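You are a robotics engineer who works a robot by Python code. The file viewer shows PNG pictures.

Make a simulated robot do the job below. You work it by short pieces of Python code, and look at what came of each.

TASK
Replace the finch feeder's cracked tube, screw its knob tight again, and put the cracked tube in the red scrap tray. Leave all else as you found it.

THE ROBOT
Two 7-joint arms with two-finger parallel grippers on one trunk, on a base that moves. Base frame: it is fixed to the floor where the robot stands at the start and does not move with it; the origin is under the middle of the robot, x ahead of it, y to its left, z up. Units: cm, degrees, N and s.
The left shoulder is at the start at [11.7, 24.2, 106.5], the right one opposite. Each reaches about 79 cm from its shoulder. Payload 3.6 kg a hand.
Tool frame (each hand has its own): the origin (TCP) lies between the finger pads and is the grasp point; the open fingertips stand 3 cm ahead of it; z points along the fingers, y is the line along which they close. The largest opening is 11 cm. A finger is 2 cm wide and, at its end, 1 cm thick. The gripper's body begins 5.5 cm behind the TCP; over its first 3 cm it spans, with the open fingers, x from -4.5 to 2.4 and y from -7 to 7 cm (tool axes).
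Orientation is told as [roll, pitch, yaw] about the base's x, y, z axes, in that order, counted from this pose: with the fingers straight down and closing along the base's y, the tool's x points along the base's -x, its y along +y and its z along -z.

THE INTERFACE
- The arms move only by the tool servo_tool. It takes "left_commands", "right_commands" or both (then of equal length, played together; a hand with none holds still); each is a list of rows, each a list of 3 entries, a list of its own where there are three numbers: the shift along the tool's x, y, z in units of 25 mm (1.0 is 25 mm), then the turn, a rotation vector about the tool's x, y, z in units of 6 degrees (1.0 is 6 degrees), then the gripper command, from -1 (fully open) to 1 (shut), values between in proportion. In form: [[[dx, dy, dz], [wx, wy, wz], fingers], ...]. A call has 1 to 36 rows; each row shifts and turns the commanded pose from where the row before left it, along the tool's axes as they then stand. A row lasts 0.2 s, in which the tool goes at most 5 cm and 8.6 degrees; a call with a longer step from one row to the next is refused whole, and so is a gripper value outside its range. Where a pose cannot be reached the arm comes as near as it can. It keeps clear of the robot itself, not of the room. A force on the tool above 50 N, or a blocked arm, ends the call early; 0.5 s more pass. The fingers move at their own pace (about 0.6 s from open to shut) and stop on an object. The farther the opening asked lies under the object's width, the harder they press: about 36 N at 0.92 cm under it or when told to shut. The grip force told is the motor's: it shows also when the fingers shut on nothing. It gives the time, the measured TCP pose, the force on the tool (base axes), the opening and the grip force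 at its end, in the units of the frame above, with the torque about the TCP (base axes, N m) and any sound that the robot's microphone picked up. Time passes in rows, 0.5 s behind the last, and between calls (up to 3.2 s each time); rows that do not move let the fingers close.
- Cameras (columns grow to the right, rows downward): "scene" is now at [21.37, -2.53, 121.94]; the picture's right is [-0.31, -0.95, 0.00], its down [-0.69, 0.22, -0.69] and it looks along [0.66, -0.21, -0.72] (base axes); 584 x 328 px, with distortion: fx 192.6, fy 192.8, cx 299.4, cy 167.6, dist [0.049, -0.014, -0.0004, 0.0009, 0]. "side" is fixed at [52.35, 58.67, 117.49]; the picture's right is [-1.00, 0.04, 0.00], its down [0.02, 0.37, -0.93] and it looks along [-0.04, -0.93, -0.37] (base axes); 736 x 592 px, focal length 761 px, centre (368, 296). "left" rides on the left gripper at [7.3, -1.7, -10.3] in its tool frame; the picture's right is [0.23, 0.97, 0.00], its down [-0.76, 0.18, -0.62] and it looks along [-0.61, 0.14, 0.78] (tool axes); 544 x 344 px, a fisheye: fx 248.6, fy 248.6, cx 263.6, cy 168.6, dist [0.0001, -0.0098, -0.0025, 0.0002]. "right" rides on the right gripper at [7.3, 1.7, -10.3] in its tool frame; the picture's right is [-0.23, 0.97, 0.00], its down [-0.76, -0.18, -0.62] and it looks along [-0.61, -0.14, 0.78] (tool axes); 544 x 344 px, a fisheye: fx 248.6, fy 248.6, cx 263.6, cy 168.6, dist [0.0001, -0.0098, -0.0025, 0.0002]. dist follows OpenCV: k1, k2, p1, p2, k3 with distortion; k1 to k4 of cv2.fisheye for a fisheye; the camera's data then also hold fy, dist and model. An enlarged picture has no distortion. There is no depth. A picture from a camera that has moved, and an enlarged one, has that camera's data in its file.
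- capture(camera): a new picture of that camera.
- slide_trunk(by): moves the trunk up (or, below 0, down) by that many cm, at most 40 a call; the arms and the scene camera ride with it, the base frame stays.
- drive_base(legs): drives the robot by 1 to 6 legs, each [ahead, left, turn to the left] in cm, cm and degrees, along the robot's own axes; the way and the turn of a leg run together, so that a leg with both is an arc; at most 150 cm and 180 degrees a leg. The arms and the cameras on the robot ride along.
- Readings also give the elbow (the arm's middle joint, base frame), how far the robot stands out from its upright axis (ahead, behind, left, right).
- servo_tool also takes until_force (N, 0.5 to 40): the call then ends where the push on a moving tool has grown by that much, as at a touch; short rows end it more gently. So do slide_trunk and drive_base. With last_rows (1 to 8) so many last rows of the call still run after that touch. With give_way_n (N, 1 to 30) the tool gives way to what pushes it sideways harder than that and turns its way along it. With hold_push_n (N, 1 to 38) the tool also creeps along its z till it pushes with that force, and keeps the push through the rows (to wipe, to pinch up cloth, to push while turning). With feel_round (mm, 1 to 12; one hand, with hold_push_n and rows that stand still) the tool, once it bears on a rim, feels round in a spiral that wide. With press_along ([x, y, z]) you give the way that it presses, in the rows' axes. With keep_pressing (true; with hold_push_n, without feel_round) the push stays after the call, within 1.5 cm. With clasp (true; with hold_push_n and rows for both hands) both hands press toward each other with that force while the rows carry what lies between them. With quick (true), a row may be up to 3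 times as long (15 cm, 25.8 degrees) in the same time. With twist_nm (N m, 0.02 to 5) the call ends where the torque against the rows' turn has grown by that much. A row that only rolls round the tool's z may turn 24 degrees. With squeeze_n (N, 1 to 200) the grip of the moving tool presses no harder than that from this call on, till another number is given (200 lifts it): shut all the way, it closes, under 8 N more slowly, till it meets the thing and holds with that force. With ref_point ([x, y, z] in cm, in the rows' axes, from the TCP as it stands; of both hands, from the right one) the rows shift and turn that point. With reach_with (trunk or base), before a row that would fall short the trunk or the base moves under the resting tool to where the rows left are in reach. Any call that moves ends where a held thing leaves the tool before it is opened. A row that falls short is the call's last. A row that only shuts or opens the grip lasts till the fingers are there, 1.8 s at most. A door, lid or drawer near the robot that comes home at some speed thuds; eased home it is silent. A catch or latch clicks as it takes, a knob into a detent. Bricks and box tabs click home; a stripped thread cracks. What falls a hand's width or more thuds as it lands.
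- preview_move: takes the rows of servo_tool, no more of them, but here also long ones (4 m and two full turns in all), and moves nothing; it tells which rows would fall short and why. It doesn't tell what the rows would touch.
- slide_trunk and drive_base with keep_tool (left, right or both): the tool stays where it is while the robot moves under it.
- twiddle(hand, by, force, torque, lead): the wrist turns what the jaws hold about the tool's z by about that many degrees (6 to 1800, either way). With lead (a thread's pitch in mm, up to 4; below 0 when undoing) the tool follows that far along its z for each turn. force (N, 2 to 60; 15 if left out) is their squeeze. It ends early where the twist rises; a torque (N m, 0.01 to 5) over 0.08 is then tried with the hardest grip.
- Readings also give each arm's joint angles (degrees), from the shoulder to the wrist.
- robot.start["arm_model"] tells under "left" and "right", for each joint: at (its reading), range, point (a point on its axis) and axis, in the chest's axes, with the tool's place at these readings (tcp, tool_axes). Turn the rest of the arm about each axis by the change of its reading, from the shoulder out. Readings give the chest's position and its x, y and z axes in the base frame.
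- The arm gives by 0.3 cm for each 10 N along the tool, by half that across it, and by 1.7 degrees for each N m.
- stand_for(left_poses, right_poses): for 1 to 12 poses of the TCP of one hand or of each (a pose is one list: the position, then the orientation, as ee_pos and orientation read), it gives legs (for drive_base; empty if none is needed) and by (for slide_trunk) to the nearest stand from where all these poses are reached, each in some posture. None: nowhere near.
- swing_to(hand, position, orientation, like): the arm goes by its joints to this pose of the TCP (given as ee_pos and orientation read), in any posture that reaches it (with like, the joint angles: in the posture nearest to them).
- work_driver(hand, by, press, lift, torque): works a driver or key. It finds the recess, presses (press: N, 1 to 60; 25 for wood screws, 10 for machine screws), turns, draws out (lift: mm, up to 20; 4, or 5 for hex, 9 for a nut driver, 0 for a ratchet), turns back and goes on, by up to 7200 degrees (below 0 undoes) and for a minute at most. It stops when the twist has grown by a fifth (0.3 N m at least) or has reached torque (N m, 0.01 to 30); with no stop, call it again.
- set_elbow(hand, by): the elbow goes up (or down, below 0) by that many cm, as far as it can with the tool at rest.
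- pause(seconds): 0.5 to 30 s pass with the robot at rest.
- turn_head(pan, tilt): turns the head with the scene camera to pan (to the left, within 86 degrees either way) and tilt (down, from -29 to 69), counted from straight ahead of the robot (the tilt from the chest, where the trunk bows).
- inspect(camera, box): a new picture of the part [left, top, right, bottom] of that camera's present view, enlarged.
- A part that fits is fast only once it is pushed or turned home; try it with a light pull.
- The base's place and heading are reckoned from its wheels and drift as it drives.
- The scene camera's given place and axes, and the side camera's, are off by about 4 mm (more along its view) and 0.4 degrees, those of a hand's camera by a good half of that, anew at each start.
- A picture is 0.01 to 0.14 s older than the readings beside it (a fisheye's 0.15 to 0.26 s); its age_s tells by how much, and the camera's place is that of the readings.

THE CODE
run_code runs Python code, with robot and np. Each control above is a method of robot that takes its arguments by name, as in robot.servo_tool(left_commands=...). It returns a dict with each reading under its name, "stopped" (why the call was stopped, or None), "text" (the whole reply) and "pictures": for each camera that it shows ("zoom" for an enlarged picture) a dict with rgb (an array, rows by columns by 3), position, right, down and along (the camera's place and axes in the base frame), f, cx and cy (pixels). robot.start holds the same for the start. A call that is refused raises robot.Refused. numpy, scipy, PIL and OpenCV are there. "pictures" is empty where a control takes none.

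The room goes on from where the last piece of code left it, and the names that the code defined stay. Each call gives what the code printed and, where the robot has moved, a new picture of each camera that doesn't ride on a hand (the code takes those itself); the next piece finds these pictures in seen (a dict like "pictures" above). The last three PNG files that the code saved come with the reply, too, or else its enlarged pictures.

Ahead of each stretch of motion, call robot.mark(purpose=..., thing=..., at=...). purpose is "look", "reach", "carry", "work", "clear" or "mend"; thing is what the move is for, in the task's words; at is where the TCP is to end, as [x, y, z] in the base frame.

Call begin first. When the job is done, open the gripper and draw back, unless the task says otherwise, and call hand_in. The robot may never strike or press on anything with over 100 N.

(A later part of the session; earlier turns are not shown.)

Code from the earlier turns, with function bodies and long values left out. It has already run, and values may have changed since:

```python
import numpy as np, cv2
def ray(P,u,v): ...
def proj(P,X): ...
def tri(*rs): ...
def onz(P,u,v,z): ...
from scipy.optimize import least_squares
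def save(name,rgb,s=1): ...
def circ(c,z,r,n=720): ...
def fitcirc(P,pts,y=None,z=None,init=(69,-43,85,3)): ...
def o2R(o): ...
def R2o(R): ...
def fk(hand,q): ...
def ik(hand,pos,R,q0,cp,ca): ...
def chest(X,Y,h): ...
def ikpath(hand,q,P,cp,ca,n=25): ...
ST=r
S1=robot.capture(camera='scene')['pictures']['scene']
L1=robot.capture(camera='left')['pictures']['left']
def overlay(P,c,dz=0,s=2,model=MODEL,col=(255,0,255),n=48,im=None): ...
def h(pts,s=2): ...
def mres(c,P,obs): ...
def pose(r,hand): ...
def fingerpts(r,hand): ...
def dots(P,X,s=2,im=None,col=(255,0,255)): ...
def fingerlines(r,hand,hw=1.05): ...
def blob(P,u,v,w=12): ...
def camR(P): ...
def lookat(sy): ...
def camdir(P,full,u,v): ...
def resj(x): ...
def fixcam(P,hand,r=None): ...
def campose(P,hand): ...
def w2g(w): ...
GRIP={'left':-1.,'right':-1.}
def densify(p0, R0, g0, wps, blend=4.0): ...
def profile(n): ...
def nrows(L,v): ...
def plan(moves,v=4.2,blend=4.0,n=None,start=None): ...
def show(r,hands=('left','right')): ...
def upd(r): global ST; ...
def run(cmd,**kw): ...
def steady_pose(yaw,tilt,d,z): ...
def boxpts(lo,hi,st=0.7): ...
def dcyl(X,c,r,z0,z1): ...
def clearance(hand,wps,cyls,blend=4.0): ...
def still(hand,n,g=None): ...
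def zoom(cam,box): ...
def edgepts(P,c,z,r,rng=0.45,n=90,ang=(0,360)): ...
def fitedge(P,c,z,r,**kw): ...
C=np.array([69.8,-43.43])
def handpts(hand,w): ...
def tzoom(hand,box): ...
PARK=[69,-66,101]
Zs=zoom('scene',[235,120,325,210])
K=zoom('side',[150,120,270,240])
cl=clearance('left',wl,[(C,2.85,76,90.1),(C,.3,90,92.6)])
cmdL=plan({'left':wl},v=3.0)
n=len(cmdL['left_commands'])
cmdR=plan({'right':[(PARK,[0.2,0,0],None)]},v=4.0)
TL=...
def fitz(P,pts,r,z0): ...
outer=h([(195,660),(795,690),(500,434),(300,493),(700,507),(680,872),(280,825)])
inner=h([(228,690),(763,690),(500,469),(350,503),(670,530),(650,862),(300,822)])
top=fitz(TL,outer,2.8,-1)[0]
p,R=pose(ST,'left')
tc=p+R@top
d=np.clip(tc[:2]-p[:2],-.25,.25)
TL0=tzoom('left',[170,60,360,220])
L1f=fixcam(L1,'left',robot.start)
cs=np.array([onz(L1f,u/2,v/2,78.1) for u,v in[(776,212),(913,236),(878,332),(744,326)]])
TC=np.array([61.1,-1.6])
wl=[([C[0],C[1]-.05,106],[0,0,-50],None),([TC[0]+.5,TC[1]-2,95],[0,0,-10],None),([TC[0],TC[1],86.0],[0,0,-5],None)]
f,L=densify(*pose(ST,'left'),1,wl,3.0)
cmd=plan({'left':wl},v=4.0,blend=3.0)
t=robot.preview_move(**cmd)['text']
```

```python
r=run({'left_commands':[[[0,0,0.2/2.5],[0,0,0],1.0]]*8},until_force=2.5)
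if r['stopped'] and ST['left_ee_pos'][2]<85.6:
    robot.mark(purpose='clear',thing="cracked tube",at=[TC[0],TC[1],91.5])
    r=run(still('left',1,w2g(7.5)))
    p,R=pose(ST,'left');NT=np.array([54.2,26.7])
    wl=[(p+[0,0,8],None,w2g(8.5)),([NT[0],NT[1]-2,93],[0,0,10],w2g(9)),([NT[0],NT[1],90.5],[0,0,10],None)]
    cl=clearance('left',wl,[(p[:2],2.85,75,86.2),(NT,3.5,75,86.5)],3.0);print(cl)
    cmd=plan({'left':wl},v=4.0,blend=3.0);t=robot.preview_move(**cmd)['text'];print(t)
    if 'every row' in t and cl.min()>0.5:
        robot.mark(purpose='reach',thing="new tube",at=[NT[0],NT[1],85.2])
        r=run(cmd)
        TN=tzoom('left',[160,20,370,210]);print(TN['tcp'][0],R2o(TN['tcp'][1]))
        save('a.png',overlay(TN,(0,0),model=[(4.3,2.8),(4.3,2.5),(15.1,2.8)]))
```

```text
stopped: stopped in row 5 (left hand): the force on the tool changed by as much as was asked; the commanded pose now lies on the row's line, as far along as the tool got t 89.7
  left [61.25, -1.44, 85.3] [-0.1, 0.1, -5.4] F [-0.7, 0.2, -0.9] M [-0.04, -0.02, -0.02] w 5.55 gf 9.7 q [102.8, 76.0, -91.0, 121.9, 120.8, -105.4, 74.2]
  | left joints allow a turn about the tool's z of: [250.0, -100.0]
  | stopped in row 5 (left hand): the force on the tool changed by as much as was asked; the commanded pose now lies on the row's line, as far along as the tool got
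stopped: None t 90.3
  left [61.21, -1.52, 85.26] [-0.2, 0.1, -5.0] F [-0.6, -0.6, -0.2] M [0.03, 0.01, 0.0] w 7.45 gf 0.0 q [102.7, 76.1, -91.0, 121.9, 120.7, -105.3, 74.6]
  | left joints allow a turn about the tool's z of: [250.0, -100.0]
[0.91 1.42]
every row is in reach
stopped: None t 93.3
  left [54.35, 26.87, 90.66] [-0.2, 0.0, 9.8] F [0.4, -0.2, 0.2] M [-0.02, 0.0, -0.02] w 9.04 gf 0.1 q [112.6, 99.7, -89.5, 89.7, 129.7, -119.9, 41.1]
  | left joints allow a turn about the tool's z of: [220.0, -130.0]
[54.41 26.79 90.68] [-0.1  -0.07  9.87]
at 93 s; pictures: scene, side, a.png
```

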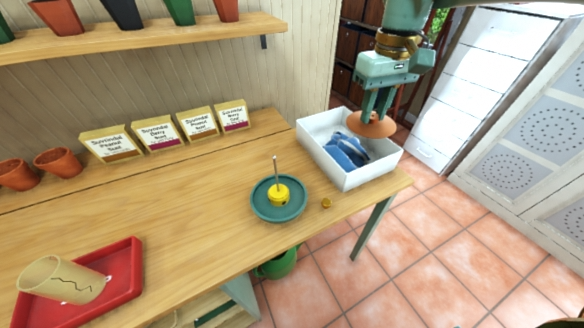

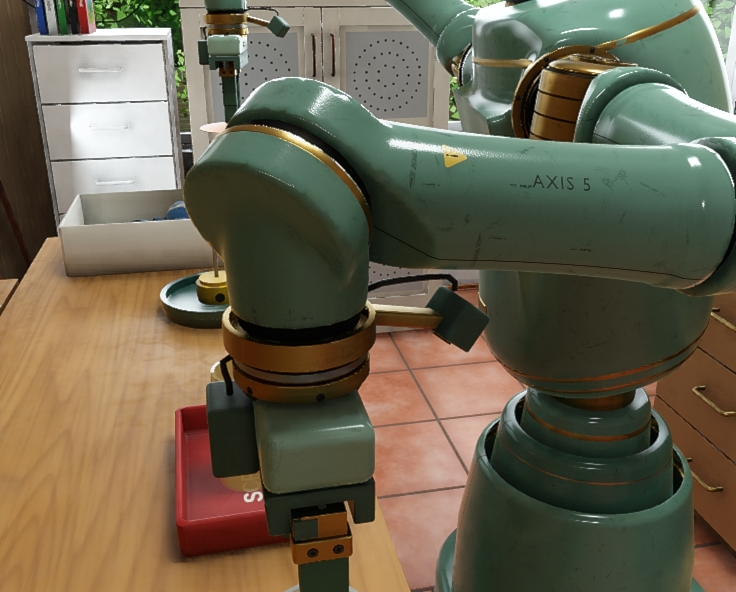

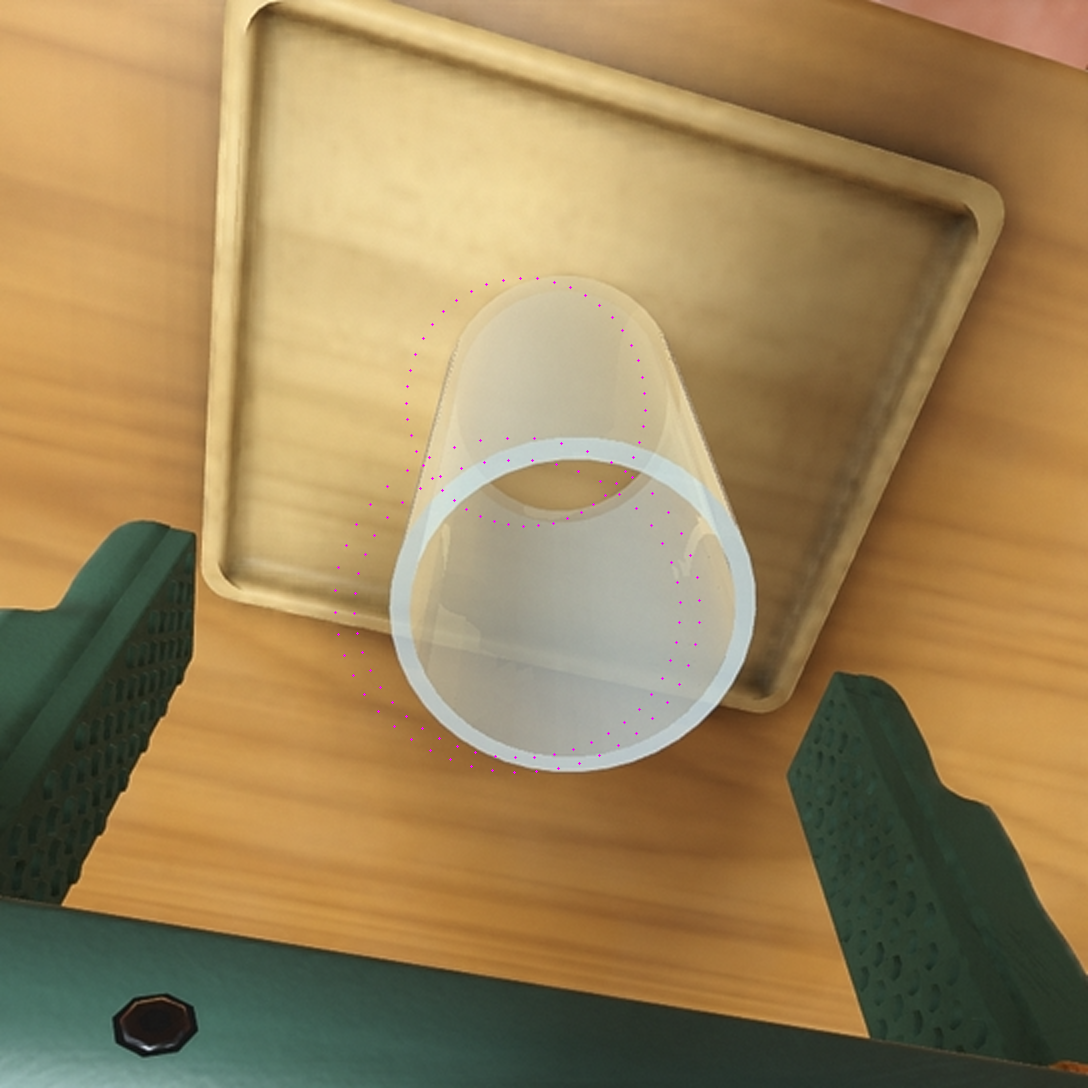

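```python
def rimfit(P,c,z,ang=(0,360)):
    out=[]
    for r_ in(2.8,2.5):
        E=edgepts(P,c,z,r_,rng=.13,ang=ang)
        s=least_squares(lambda p:[np.hypot(*(onz(P,u,v,p[2])[:2]-p[:2]))-r_ for u,v in E],[c[0],c[1],z],loss='cauchy',f_scale=.02);out.append(s.x)
    return np.array(out)
e=fitz(TN,h([(390,605),(756,605),(570,436),(570,772),(440,490),(700,485),(440,720),(700,725)]),2.8,4.3);print(e)
rf=rimfit(TN,e[0][:2],e[0][2]);print(rf)
old=rimfit(TL0,(0.07,0.0),-1.1,(-130,130));print('old tube in hand',old)
top=rf.mean(0);p,R=pose(ST,'left');tc=p+R@top;print(tc)
Rg=o2R([0,0,10]);g=tc-Rg@np.array([0.03,0,-1.1])
r=run(plan({'left':[(g+[0,0,3.8],Rg,None),(g,Rg,w2g(6.8))]},v=2.2))
TN1=tzoom('left',[170,60,360,220]);print(TN1['tcp'][0],R2o(TN1['tcp'][1]));print(rimfit(TN1,(0.05,0.0),-1.1,(-130,130)))
save('a.png',overlay(TN1,(0.05,0),model=[(-1.1,2.8),(-1.1,2.5),(9.8,2.8)]))
```

```text
(array([0.21, 0.83, 4.27]), np.float64(0.036))
[[0.21 0.82 4.29]
 [0.19 0.82 4.34]]
old tube in hand [[ 0.09  0.02 -1.06]
 [ 0.06  0.02 -1.03]]
[54.02 27.63 86.34]
stopped: None t 94.5
  left [54.09, 27.49, 85.17] [0.4, -0.2, 9.8] F [-0.3, 0.2, -0.8] M [-0.01, 0.03, 0.0] w 7.56 gf 0.1 q [111.7, 100.5, -98.5, 89.1, 121.9, -105.3, 32.4]
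  | left joints allow a turn about the tool's z of: [210.0, -140.0]
[54.11 27.58 85.06] [ 0.27 -0.2   9.86]
[[-0.24  0.06 -0.76]
 [ 0.23 -0.02 -1.2 ]]
at 95 s; pictures: scene, side, a.png
```

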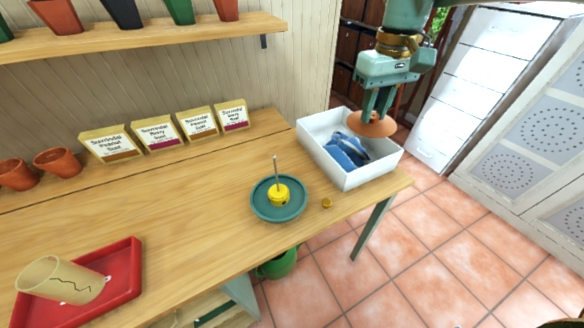

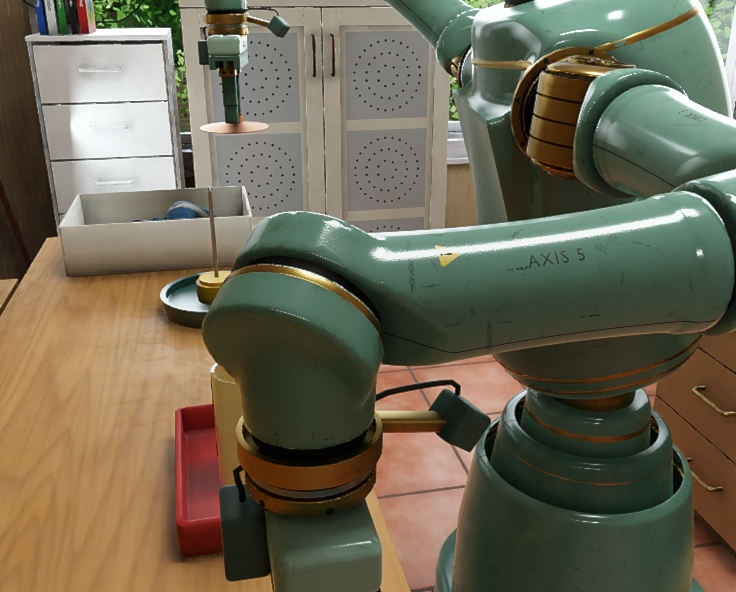

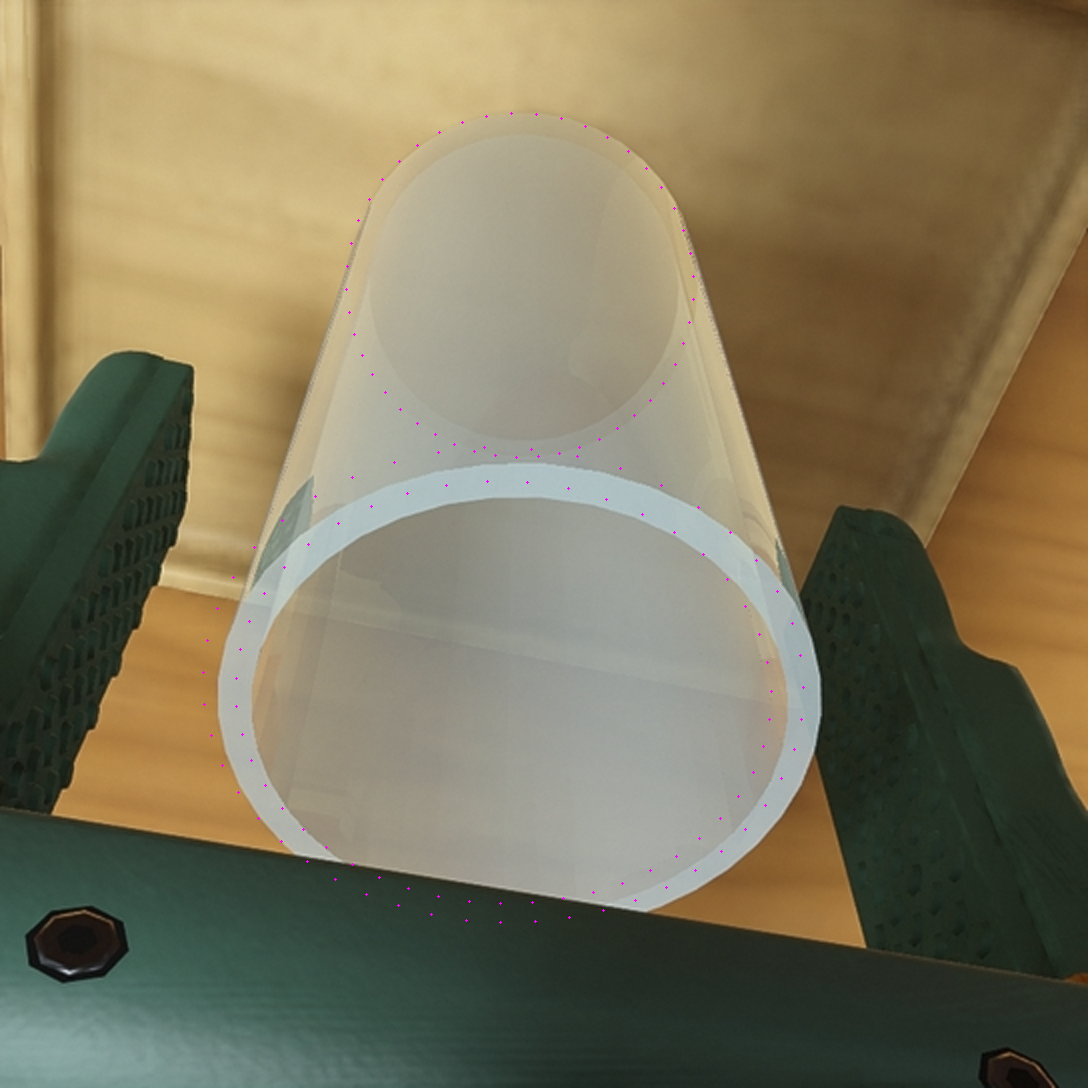

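```python
r=run({'left_commands':[[[-0.03/2.5,0.1/2.5,0],[0,0,0],w2g(6.3)],[[0,0,0],[0,0,0],1.0]]},squeeze_n=12)
TN2=tzoom('left',[170,60,360,220]);print(TN2['tcp'][0],R2o(TN2['tcp'][1]))
rf=rimfit(TN2,(-0.02,0.03),-1.12,(-130,130));print(rf)
Zb=tzoom('left',[218,68,308,158])
print('bottom',fitedge(Zb,(0.05,0),9.75,2.8,rng=.15,ang=(-70,70)),fitedge(Zb,(0.05,0),9.75,2.5,rng=.15))
save('a.png',overlay(TN2,(0.0,0),model=[(-1.1,2.8),(-1.1,2.5),(9.75,2.8),(9.75,2.5)]))
```

```text
stopped: None t 96.1
  left [54.07, 27.65, 85.01] [0.4, -0.1, 9.8] F [-0.4, -0.1, 0.7] M [-0.03, 0.01, 0.02] w 5.56 gf 10.7 q [111.5, 100.4, -98.3, 88.7, 122.1, -105.5, 32.1]
  | left joints allow a turn about the tool's z of: [210.0, -140.0]
[54.15 27.72 85.13] [ 0.3  -0.02  9.82]
[[ 0.07  0.02 -1.25]
 [ 0.05  0.03 -1.22]]
bottom (array([ 0.07, -0.05,  2.81]), 1.0) (array([ 0.1 , -0.05,  2.5 ]), 0.88)
at 96 s; pictures: scene, side, a.png
```

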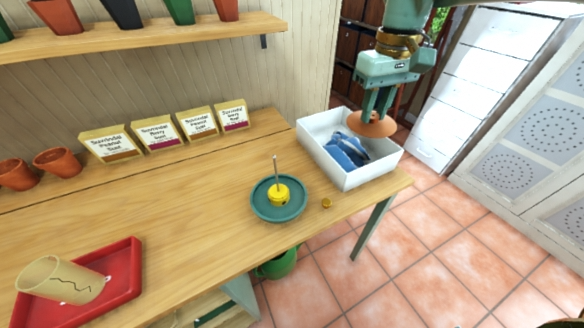

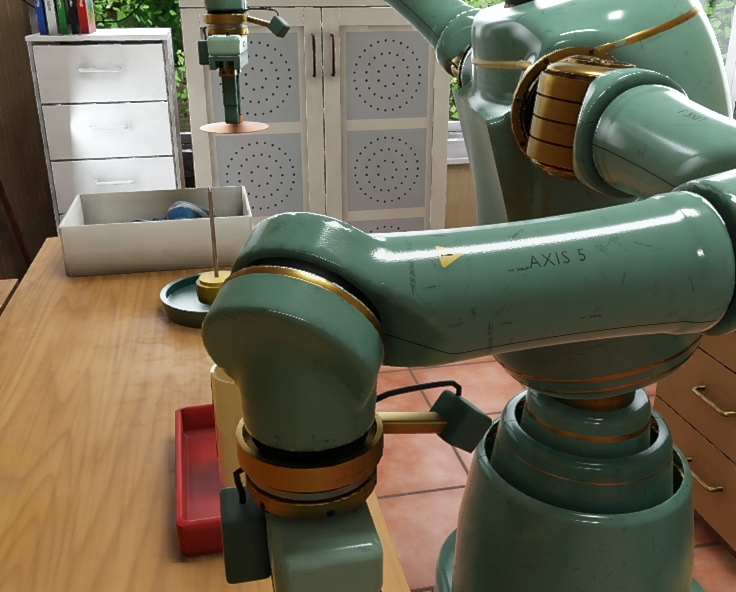

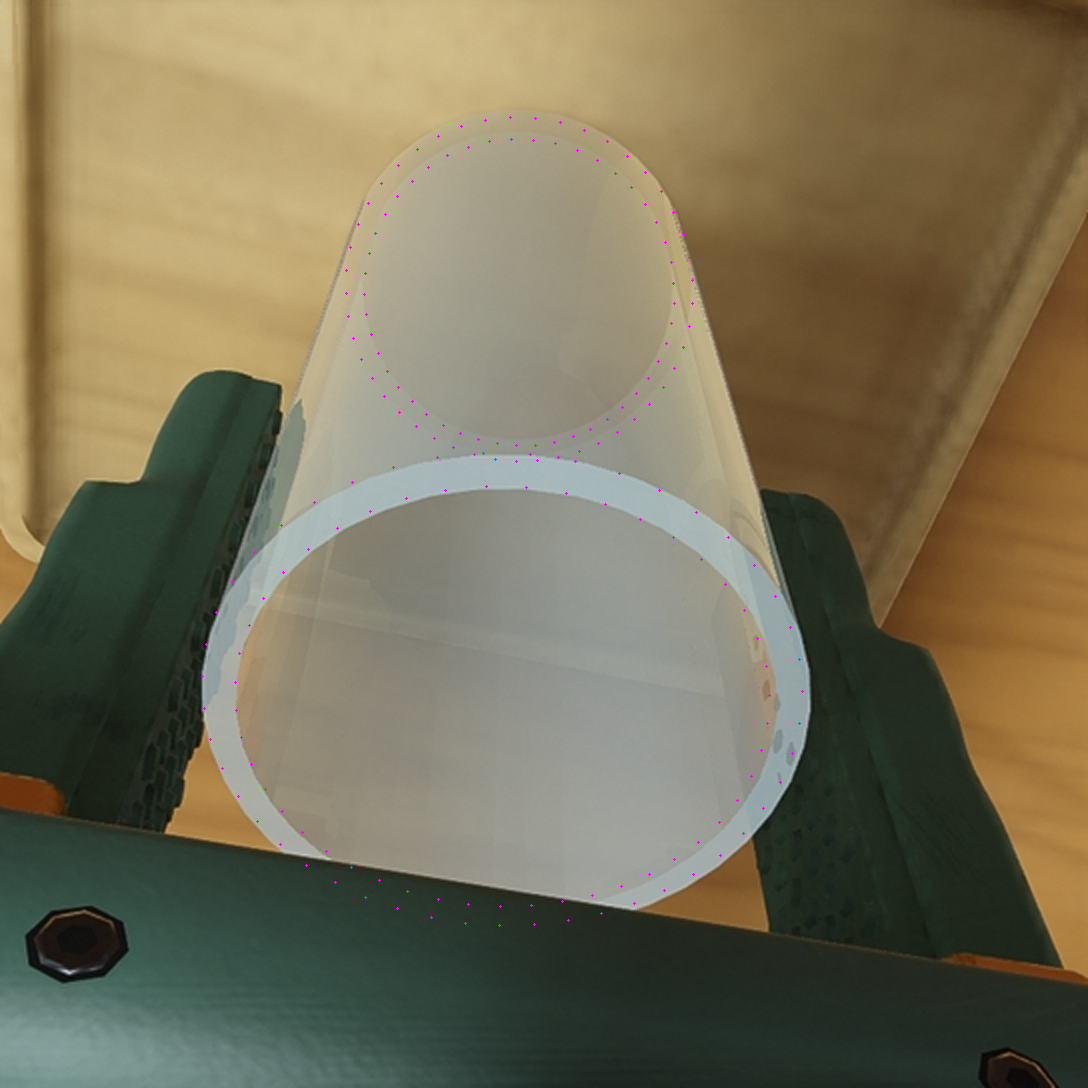

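```python
p,R=pose(ST,'left');G=np.array([69.82,-43.47])
wl=[(p+[0,0,5],None,None),([58,10,102],[0,0,-5],None),([G[0],G[1],106],[0,0,-50],None),([G[0],G[1],90.0],[0,0,-50],None)]
f,L=densify(p,R,1,wl,3.0);tb=np.vstack([circ((0,0),z,2.8,30) for z in(9.6,8,6)])
cl=np.min([[dcyl(tb@f(s)[1].T+f(s)[0],*c) for c in[((61.2,-1.5),2.85,75,86.5),(C,.3,80,92.6)]] for s in np.linspace(0,L,300)],0);print(cl)
cmd=plan({'left':wl},v=3.8,blend=3.0);t=robot.preview_move(**cmd)['text'];print(len(cmd['left_commands']),t)
if 'every row' in t and cl.min()>1.8:
    robot.mark(purpose='carry',thing="new tube, onto the feeder",at=[G[0],G[1],88.7])
    r=run(cmd)
    TN3=tzoom('left',[170,60,360,220]);print(TN3['tcp'][0],R2o(TN3['tcp'][1]))
    Zb=tzoom('left',[208,58,318,168]);Sd=zoom('side',[180,255,255,311]);Sc=zoom('scene',[255,175,303,215])
    save('a.png',Zb['rgb'],2);save('b.png',Sd['rgb'],1.5);save('c.png',Sc['rgb'],2)
```

```text
[6.35 2.46]
29 every row is in reach
stopped: None t 102.4
  left [70.09, -43.3, 90.35] [0.1, -0.2, -49.9] F [0.9, -0.2, -0.8] M [0.01, 0.0, -0.01] w 5.56 gf 11.1 q [105.6, -1.8, -84.1, 72.7, 127.4, -117.4, 64.6]
  | left joints allow a turn about the tool's z of: [260.0, -140.0]
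[ 70.15 -43.18  90.3 ] [  0.04  -0.27 -49.8 ]
at 102 s; pictures: scene, side, a.png, b.png, c.png
```

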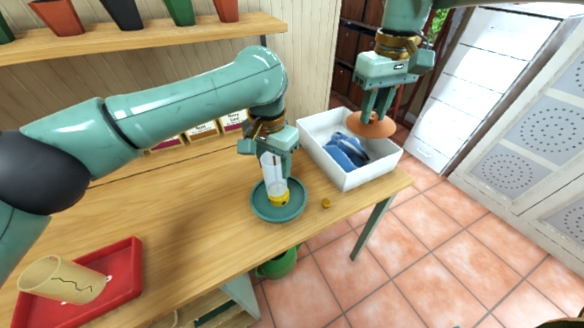

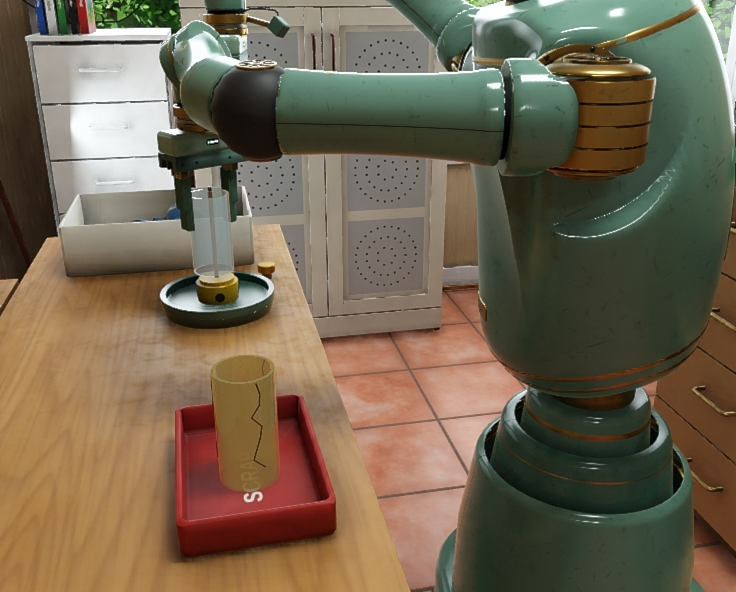

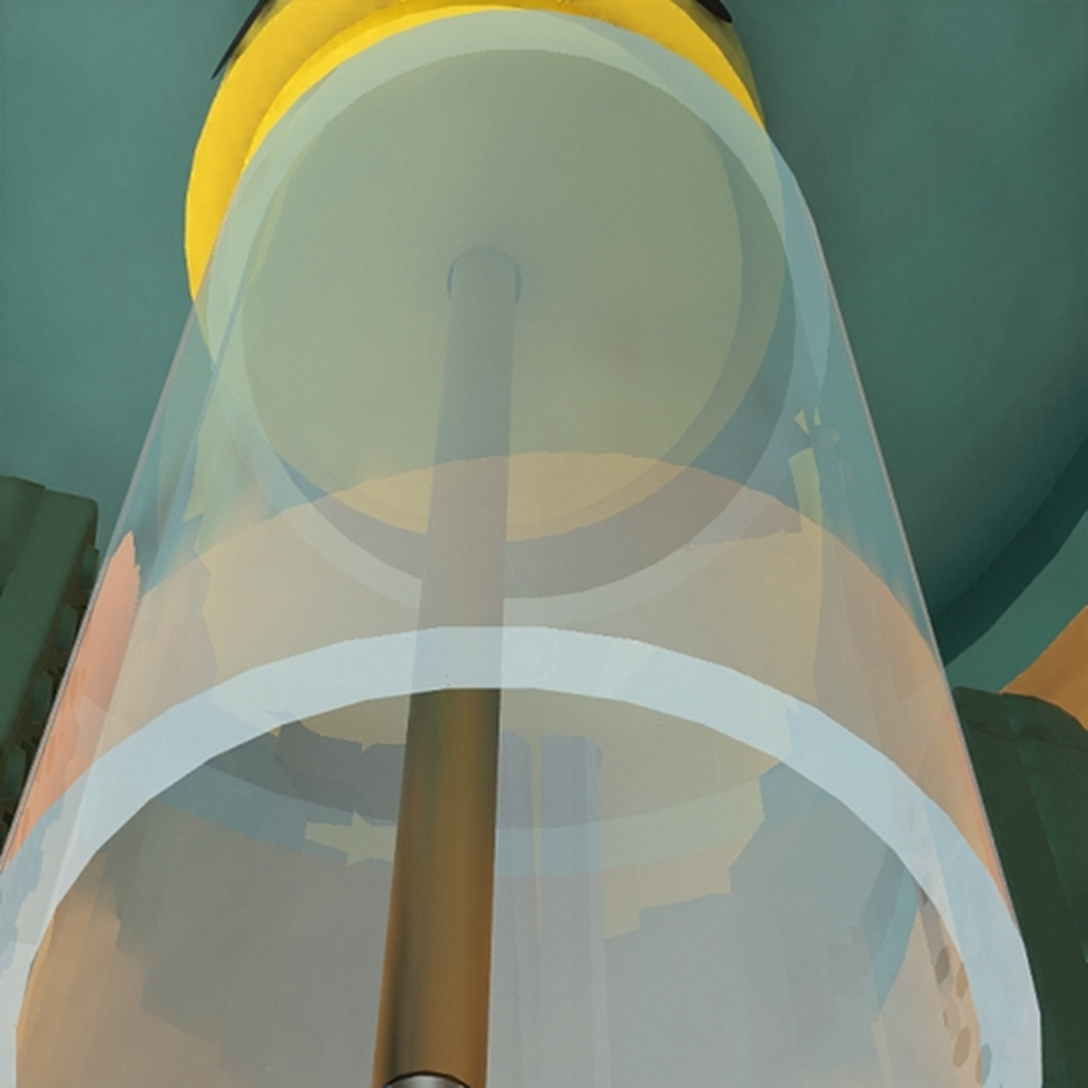

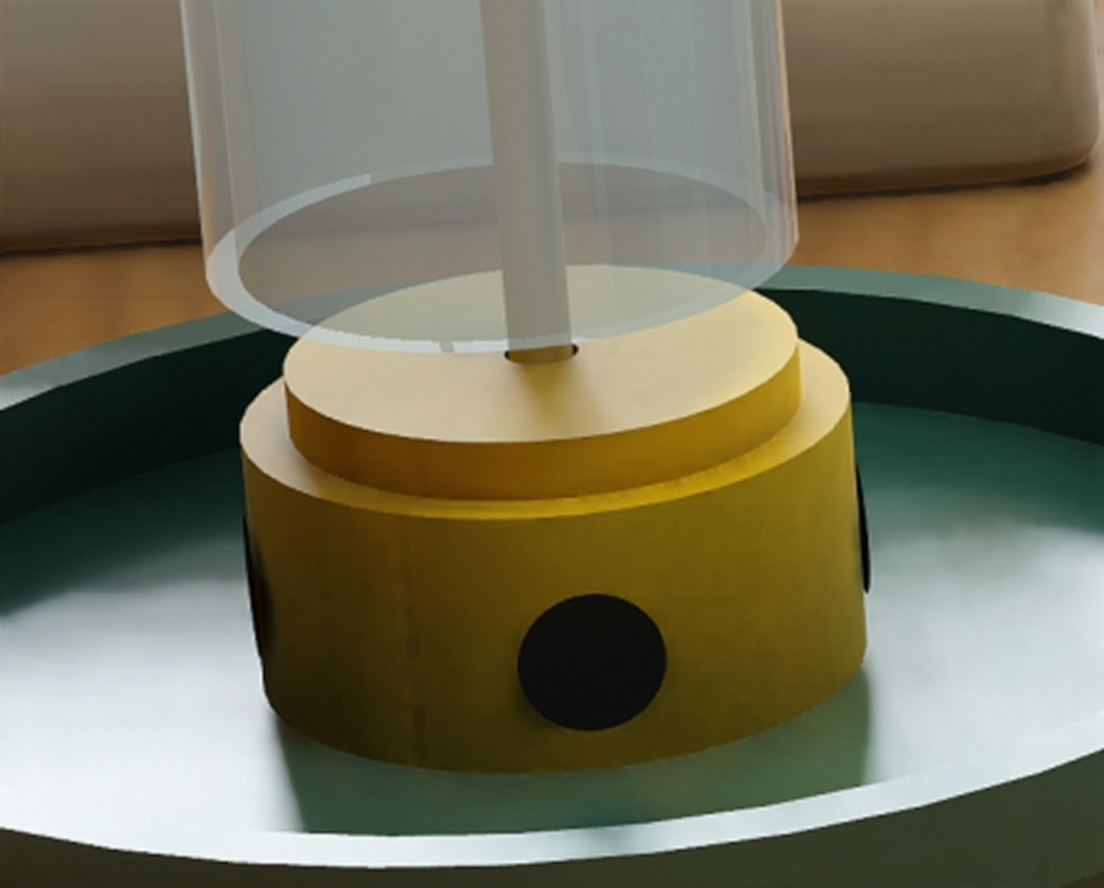

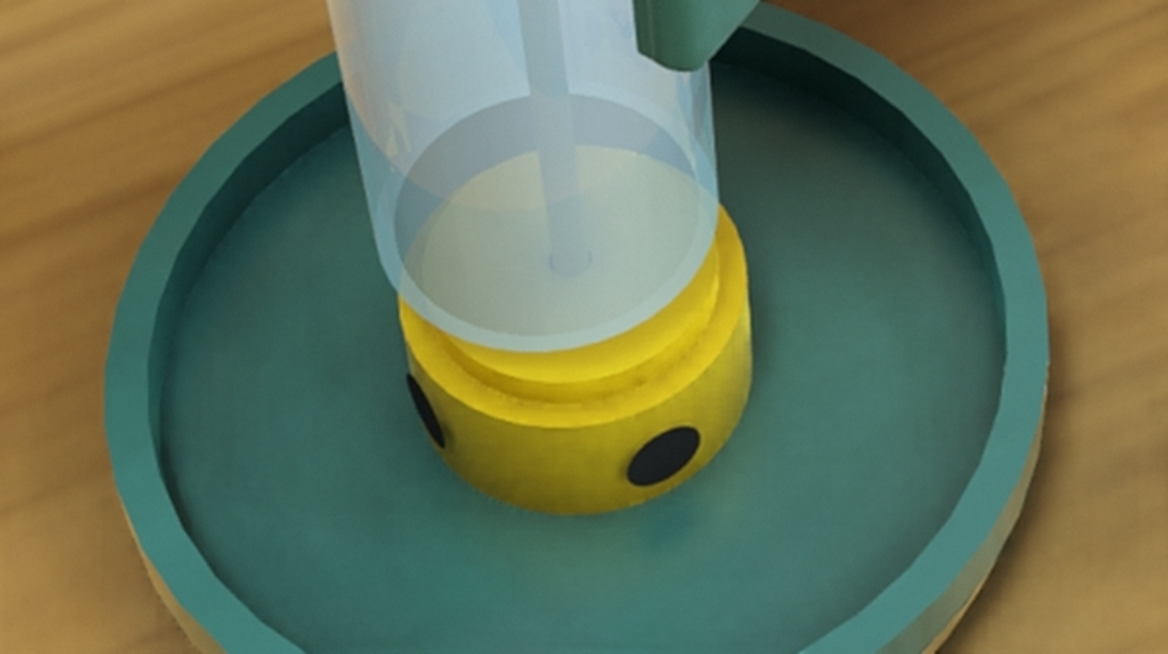

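```python
def joint(views,r0,c0,refine=True):
    x=np.r_[c0,r0]
    for it in range(2 if refine else 1):
        s=least_squares(lambda p:[np.hypot(*(onz(P,u,v,p[2])[:2]-p[:2]))-p[3] for P,pts in views for u,v in pts],x,loss='cauchy',f_scale=.03);x=s.x
        if refine: views=[(P,edgepts(P,x[:2],x[2],x[3],rng=.12)) for P,_ in views]
    return x
# shift the side camera so that it agrees with the scene camera on the rod's foot
foot=onz(Sc,*h([(571,260)])[0],79.75);o,d=ray(Sd,*h([(541,353)],1.5)[0]);SIDEOFF=foot-(o+d*((foot-o)@d));print(foot,SIDEOFF)
def sfix(P): Q=dict(P);Q['position']=P['position']+SIDEOFF;return Q
a=tri(ray(sfix(Sd),*h([(503,252)],1.5)[0]),ray(Sc,*h([(547.5,214)])[0]));b=tri(ray(sfix(Sd),*h([(541,353)],1.5)[0]),ray(Sc,*h([(569.5,262.5)])[0]));print(a,b,b[0]-a[0])
def jfit(Ps,c,r): return joint([(P,edgepts(P,c[:2],c[2],r,rng=.15)) for P in Ps],r,c)
A=jfit([sfix(Sd),Sc],a[0],2.5);B=jfit([sfix(Sd),Sc],b[0],2.43);print(A,B,B-A)
gap=A[2]-B[2];p,R=pose(ST,'left')
tb=fitedge(Zb,(0.08,-.03),9.7,2.5,rng=.12)[0];sp=onz(Zb,*h([(484,280)])[0],9.7+gap);sp2=fitedge(Zb,sp[:2],9.7+gap,2.43,rng=.12)
print(tb,sp,sp2,R@np.r_[sp2[0][:2]-tb[:2],gap])
```

```text
[ 69.8  -43.45  79.75] [ 0.41  0.16 -0.26]
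(array([ 70.02, -43.2 ,  80.86]), [np.float64(0.026680133985454525), np.float64(0.026680133985477767)]) (array([ 69.78, -43.42,  79.75]), [np.float64(0.01819511565468438), np.float64(0.01819511565465551)]) [-0.24 -0.22 -1.11]
[ 70.04 -43.21  80.9    2.49] [ 69.81 -43.46  79.76   2.45] [-0.23 -0.25 -1.14 -0.04]
[ 0.12 -0.06  2.48] [ 0.23 -0.43 10.84] (array([ 0.22, -0.44,  2.43]), 0.65) [-0.36 -0.17 -1.14]
at 102 s; pictures: none, as the robot has not moved
```

```python
def rel(hand,steps,g=None,rot=None):
    p,R=pose(ST,hand);return {hand+'_commands':[[(R.T@np.array(s,float)/2.5).tolist(),[0,0,0] if rot is None else (R.T@np.array(rot,float)/6/len(steps)).tolist(),GRIP[hand] if g is None else g] for s in steps]}
r=run(rel('left',[[-.16,-.13,-.3],[-.11,-.08,-.3],[0,0,-.25]]))
Zb=tzoom('left',[208,48,318,158]);Sd=zoom('side',[180,255,255,311]);Sc=zoom('scene',[255,175,303,215])
A=jfit([sfix(Sd),Sc],A[:3]+[-.27,-.21,-.85],2.8);print(A,B-A)
save('a.png',Zb['rgb'],2);save('b.png',overlay(sfix(Sd),A[:2],model=[(A[2],2.8),(A[2],2.5)]));save('c.png',overlay(Sc,A[:2],model=[(A[2],2.8),(A[2],2.5)]))
```

```text
stopped: None t 103.4
  left [69.72, -43.62, 89.53] [0.1, -0.2, -49.9] F [-1.1, -0.6, 0.1] M [0.0, 0.0, -0.02] w 5.56 gf 10.4 q [104.7, -2.2, -84.5, 73.2, 126.1, -116.5, 64.8]
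  | left joints allow a turn about the tool's z of: [260.0, -140.0]
[ 69.68 -43.53  80.03   2.81] [ 0.13  0.08 -0.27 -0.36]
at 103 s; pictures: scene, side, a.png, b.png, c.png
```

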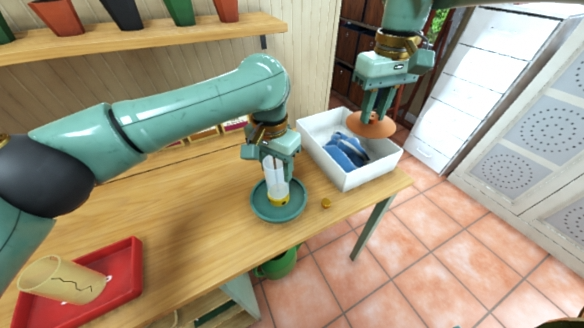

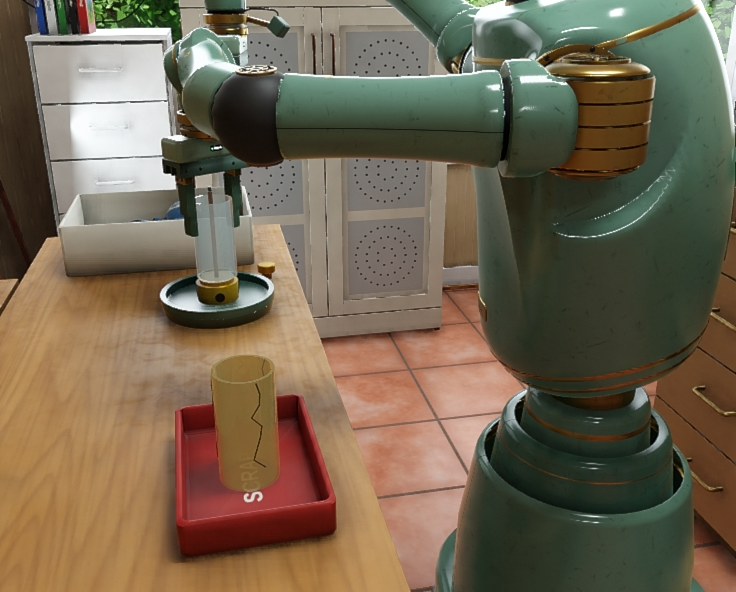

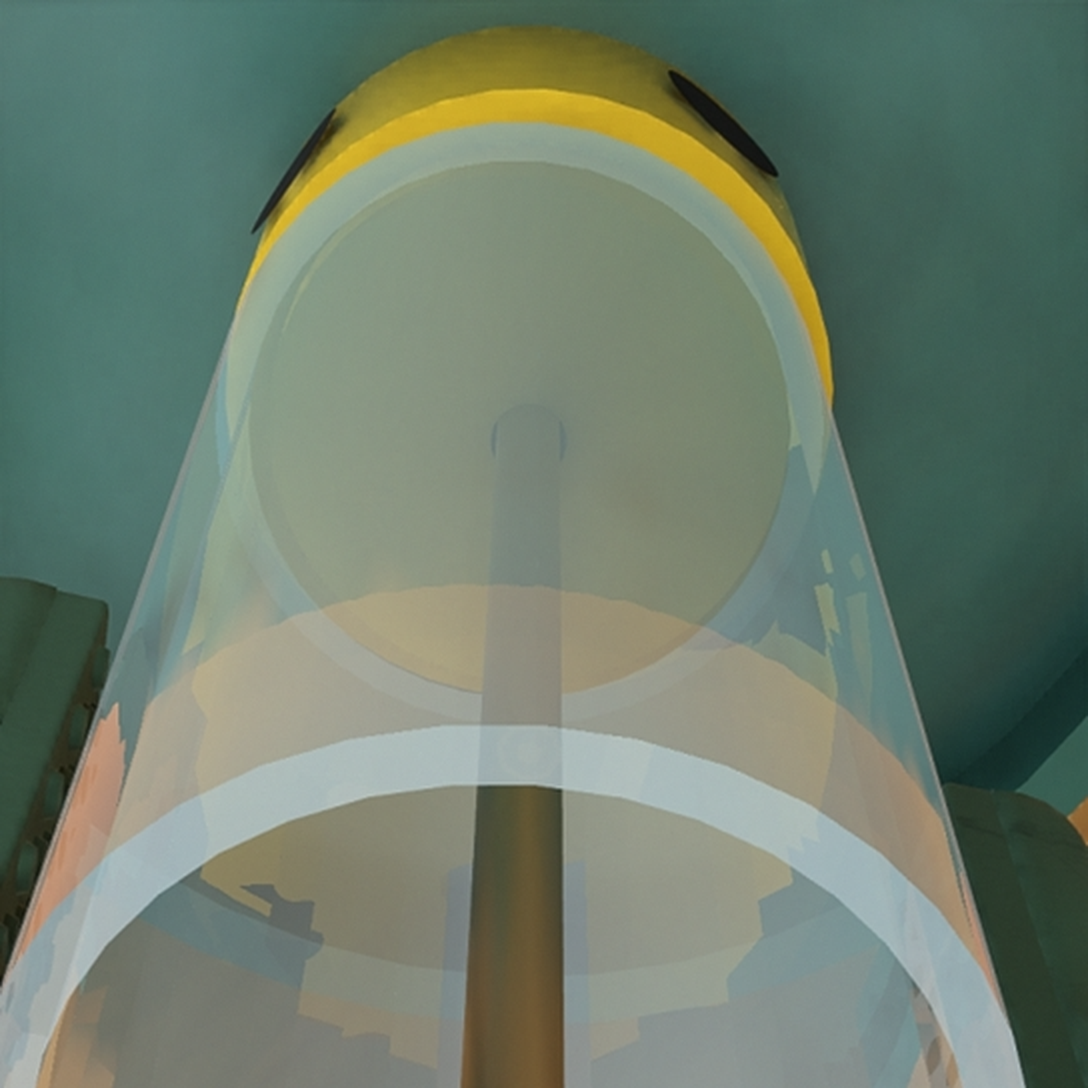

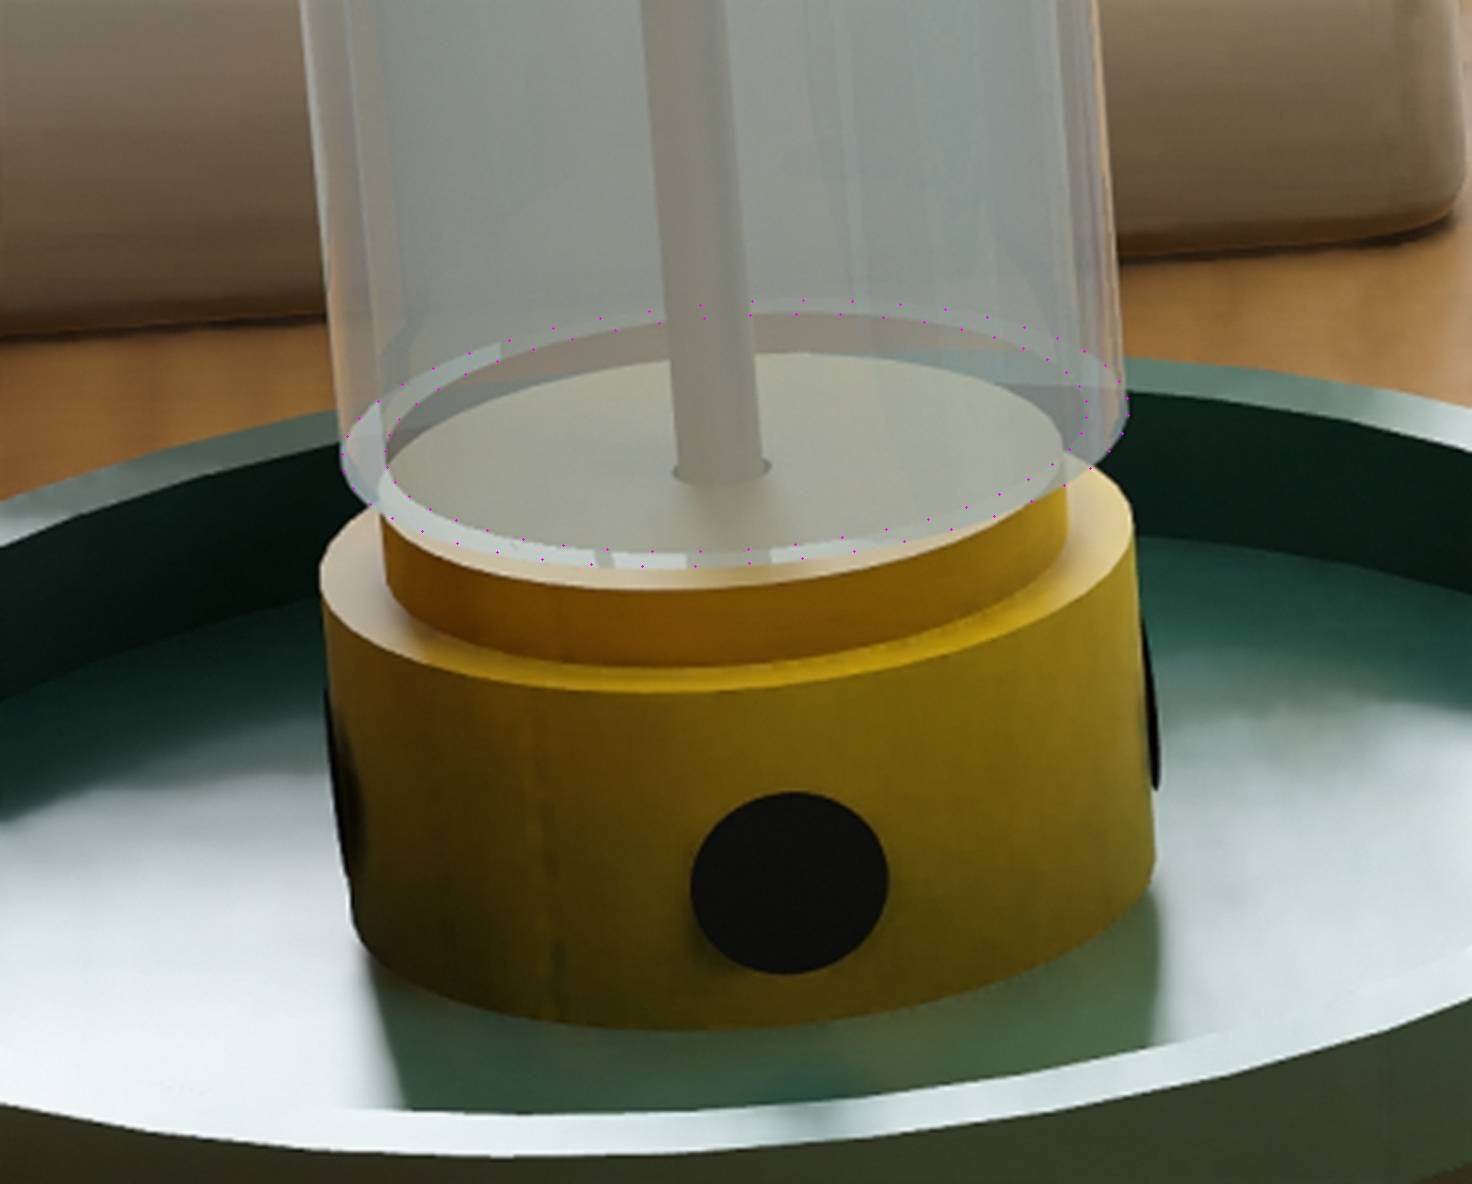

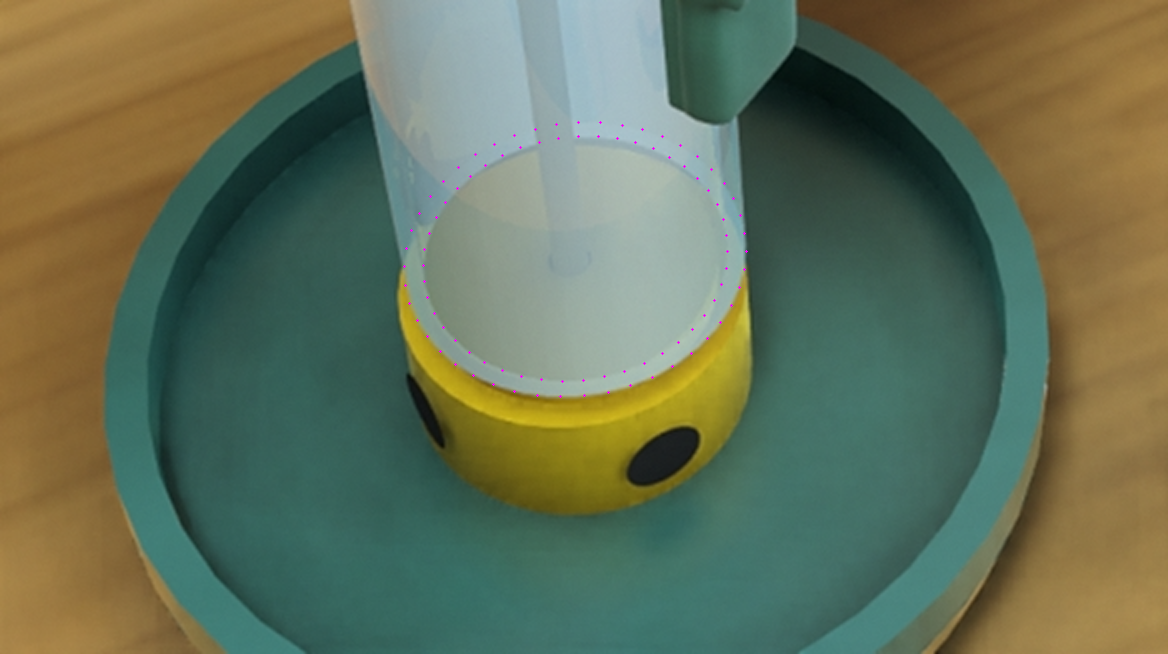

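```python
r=run(rel('left',[[.10,.06,-.1]]))
Sd=zoom('side',[180,255,255,311]);Sc=zoom('scene',[255,175,303,215])
A=jfit([sfix(Sd),Sc],A[:3]+[.1,.06,-.1],2.8);print(A,B-A)
if np.hypot(*(B-A)[:2])<0.07:
    d=(B-A)[:2]*0.5
    r=run(rel('left',[[d[0],d[1],-.12]]+[[0,0,-.16]]*6),until_force=4)
    Sd=zoom('side',[180,255,255,311]);Sc=zoom('scene',[255,175,303,215])
save('b.png',Sd['rgb'],1.5);save('c.png',Sc['rgb'],2)
```

```text
stopped: None t 103.9
  left [69.78, -43.51, 89.45] [0.1, -0.2, -49.9] F [-0.2, -0.2, -0.5] M [-0.01, -0.01, -0.01] w 5.56 gf 10.9 q [104.5, -2.1, -84.5, 73.1, 126.0, -116.4, 64.6]
  | left joints allow a turn about the tool's z of: [260.0, -140.0]
[ 69.75 -43.45  79.9    2.8 ] [ 0.06 -0.01 -0.13 -0.35]
stopped: stopped in row 7 (left hand): the force on the tool changed by as much as was asked; the commanded pose now lies on the row's line, as far along as the tool got t 105.9
  left [69.74, -43.35, 88.73] [0.2, -0.2, -49.9] F [0.3, -0.1, -0.9] M [-0.01, 0.05, -0.01] w 5.56 gf 11.1 q [103.7, -2.0, -84.8, 73.3, 124.8, -115.8, 64.3]
  | left joints allow a turn about the tool's z of: [260.0, -140.0]
  | stopped in row 7 (left hand): the force on the tool changed by as much as was asked; the commanded pose now lies on the row's line, as far along as the tool got
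at 106 s; pictures: scene, side, b.png, c.png
```

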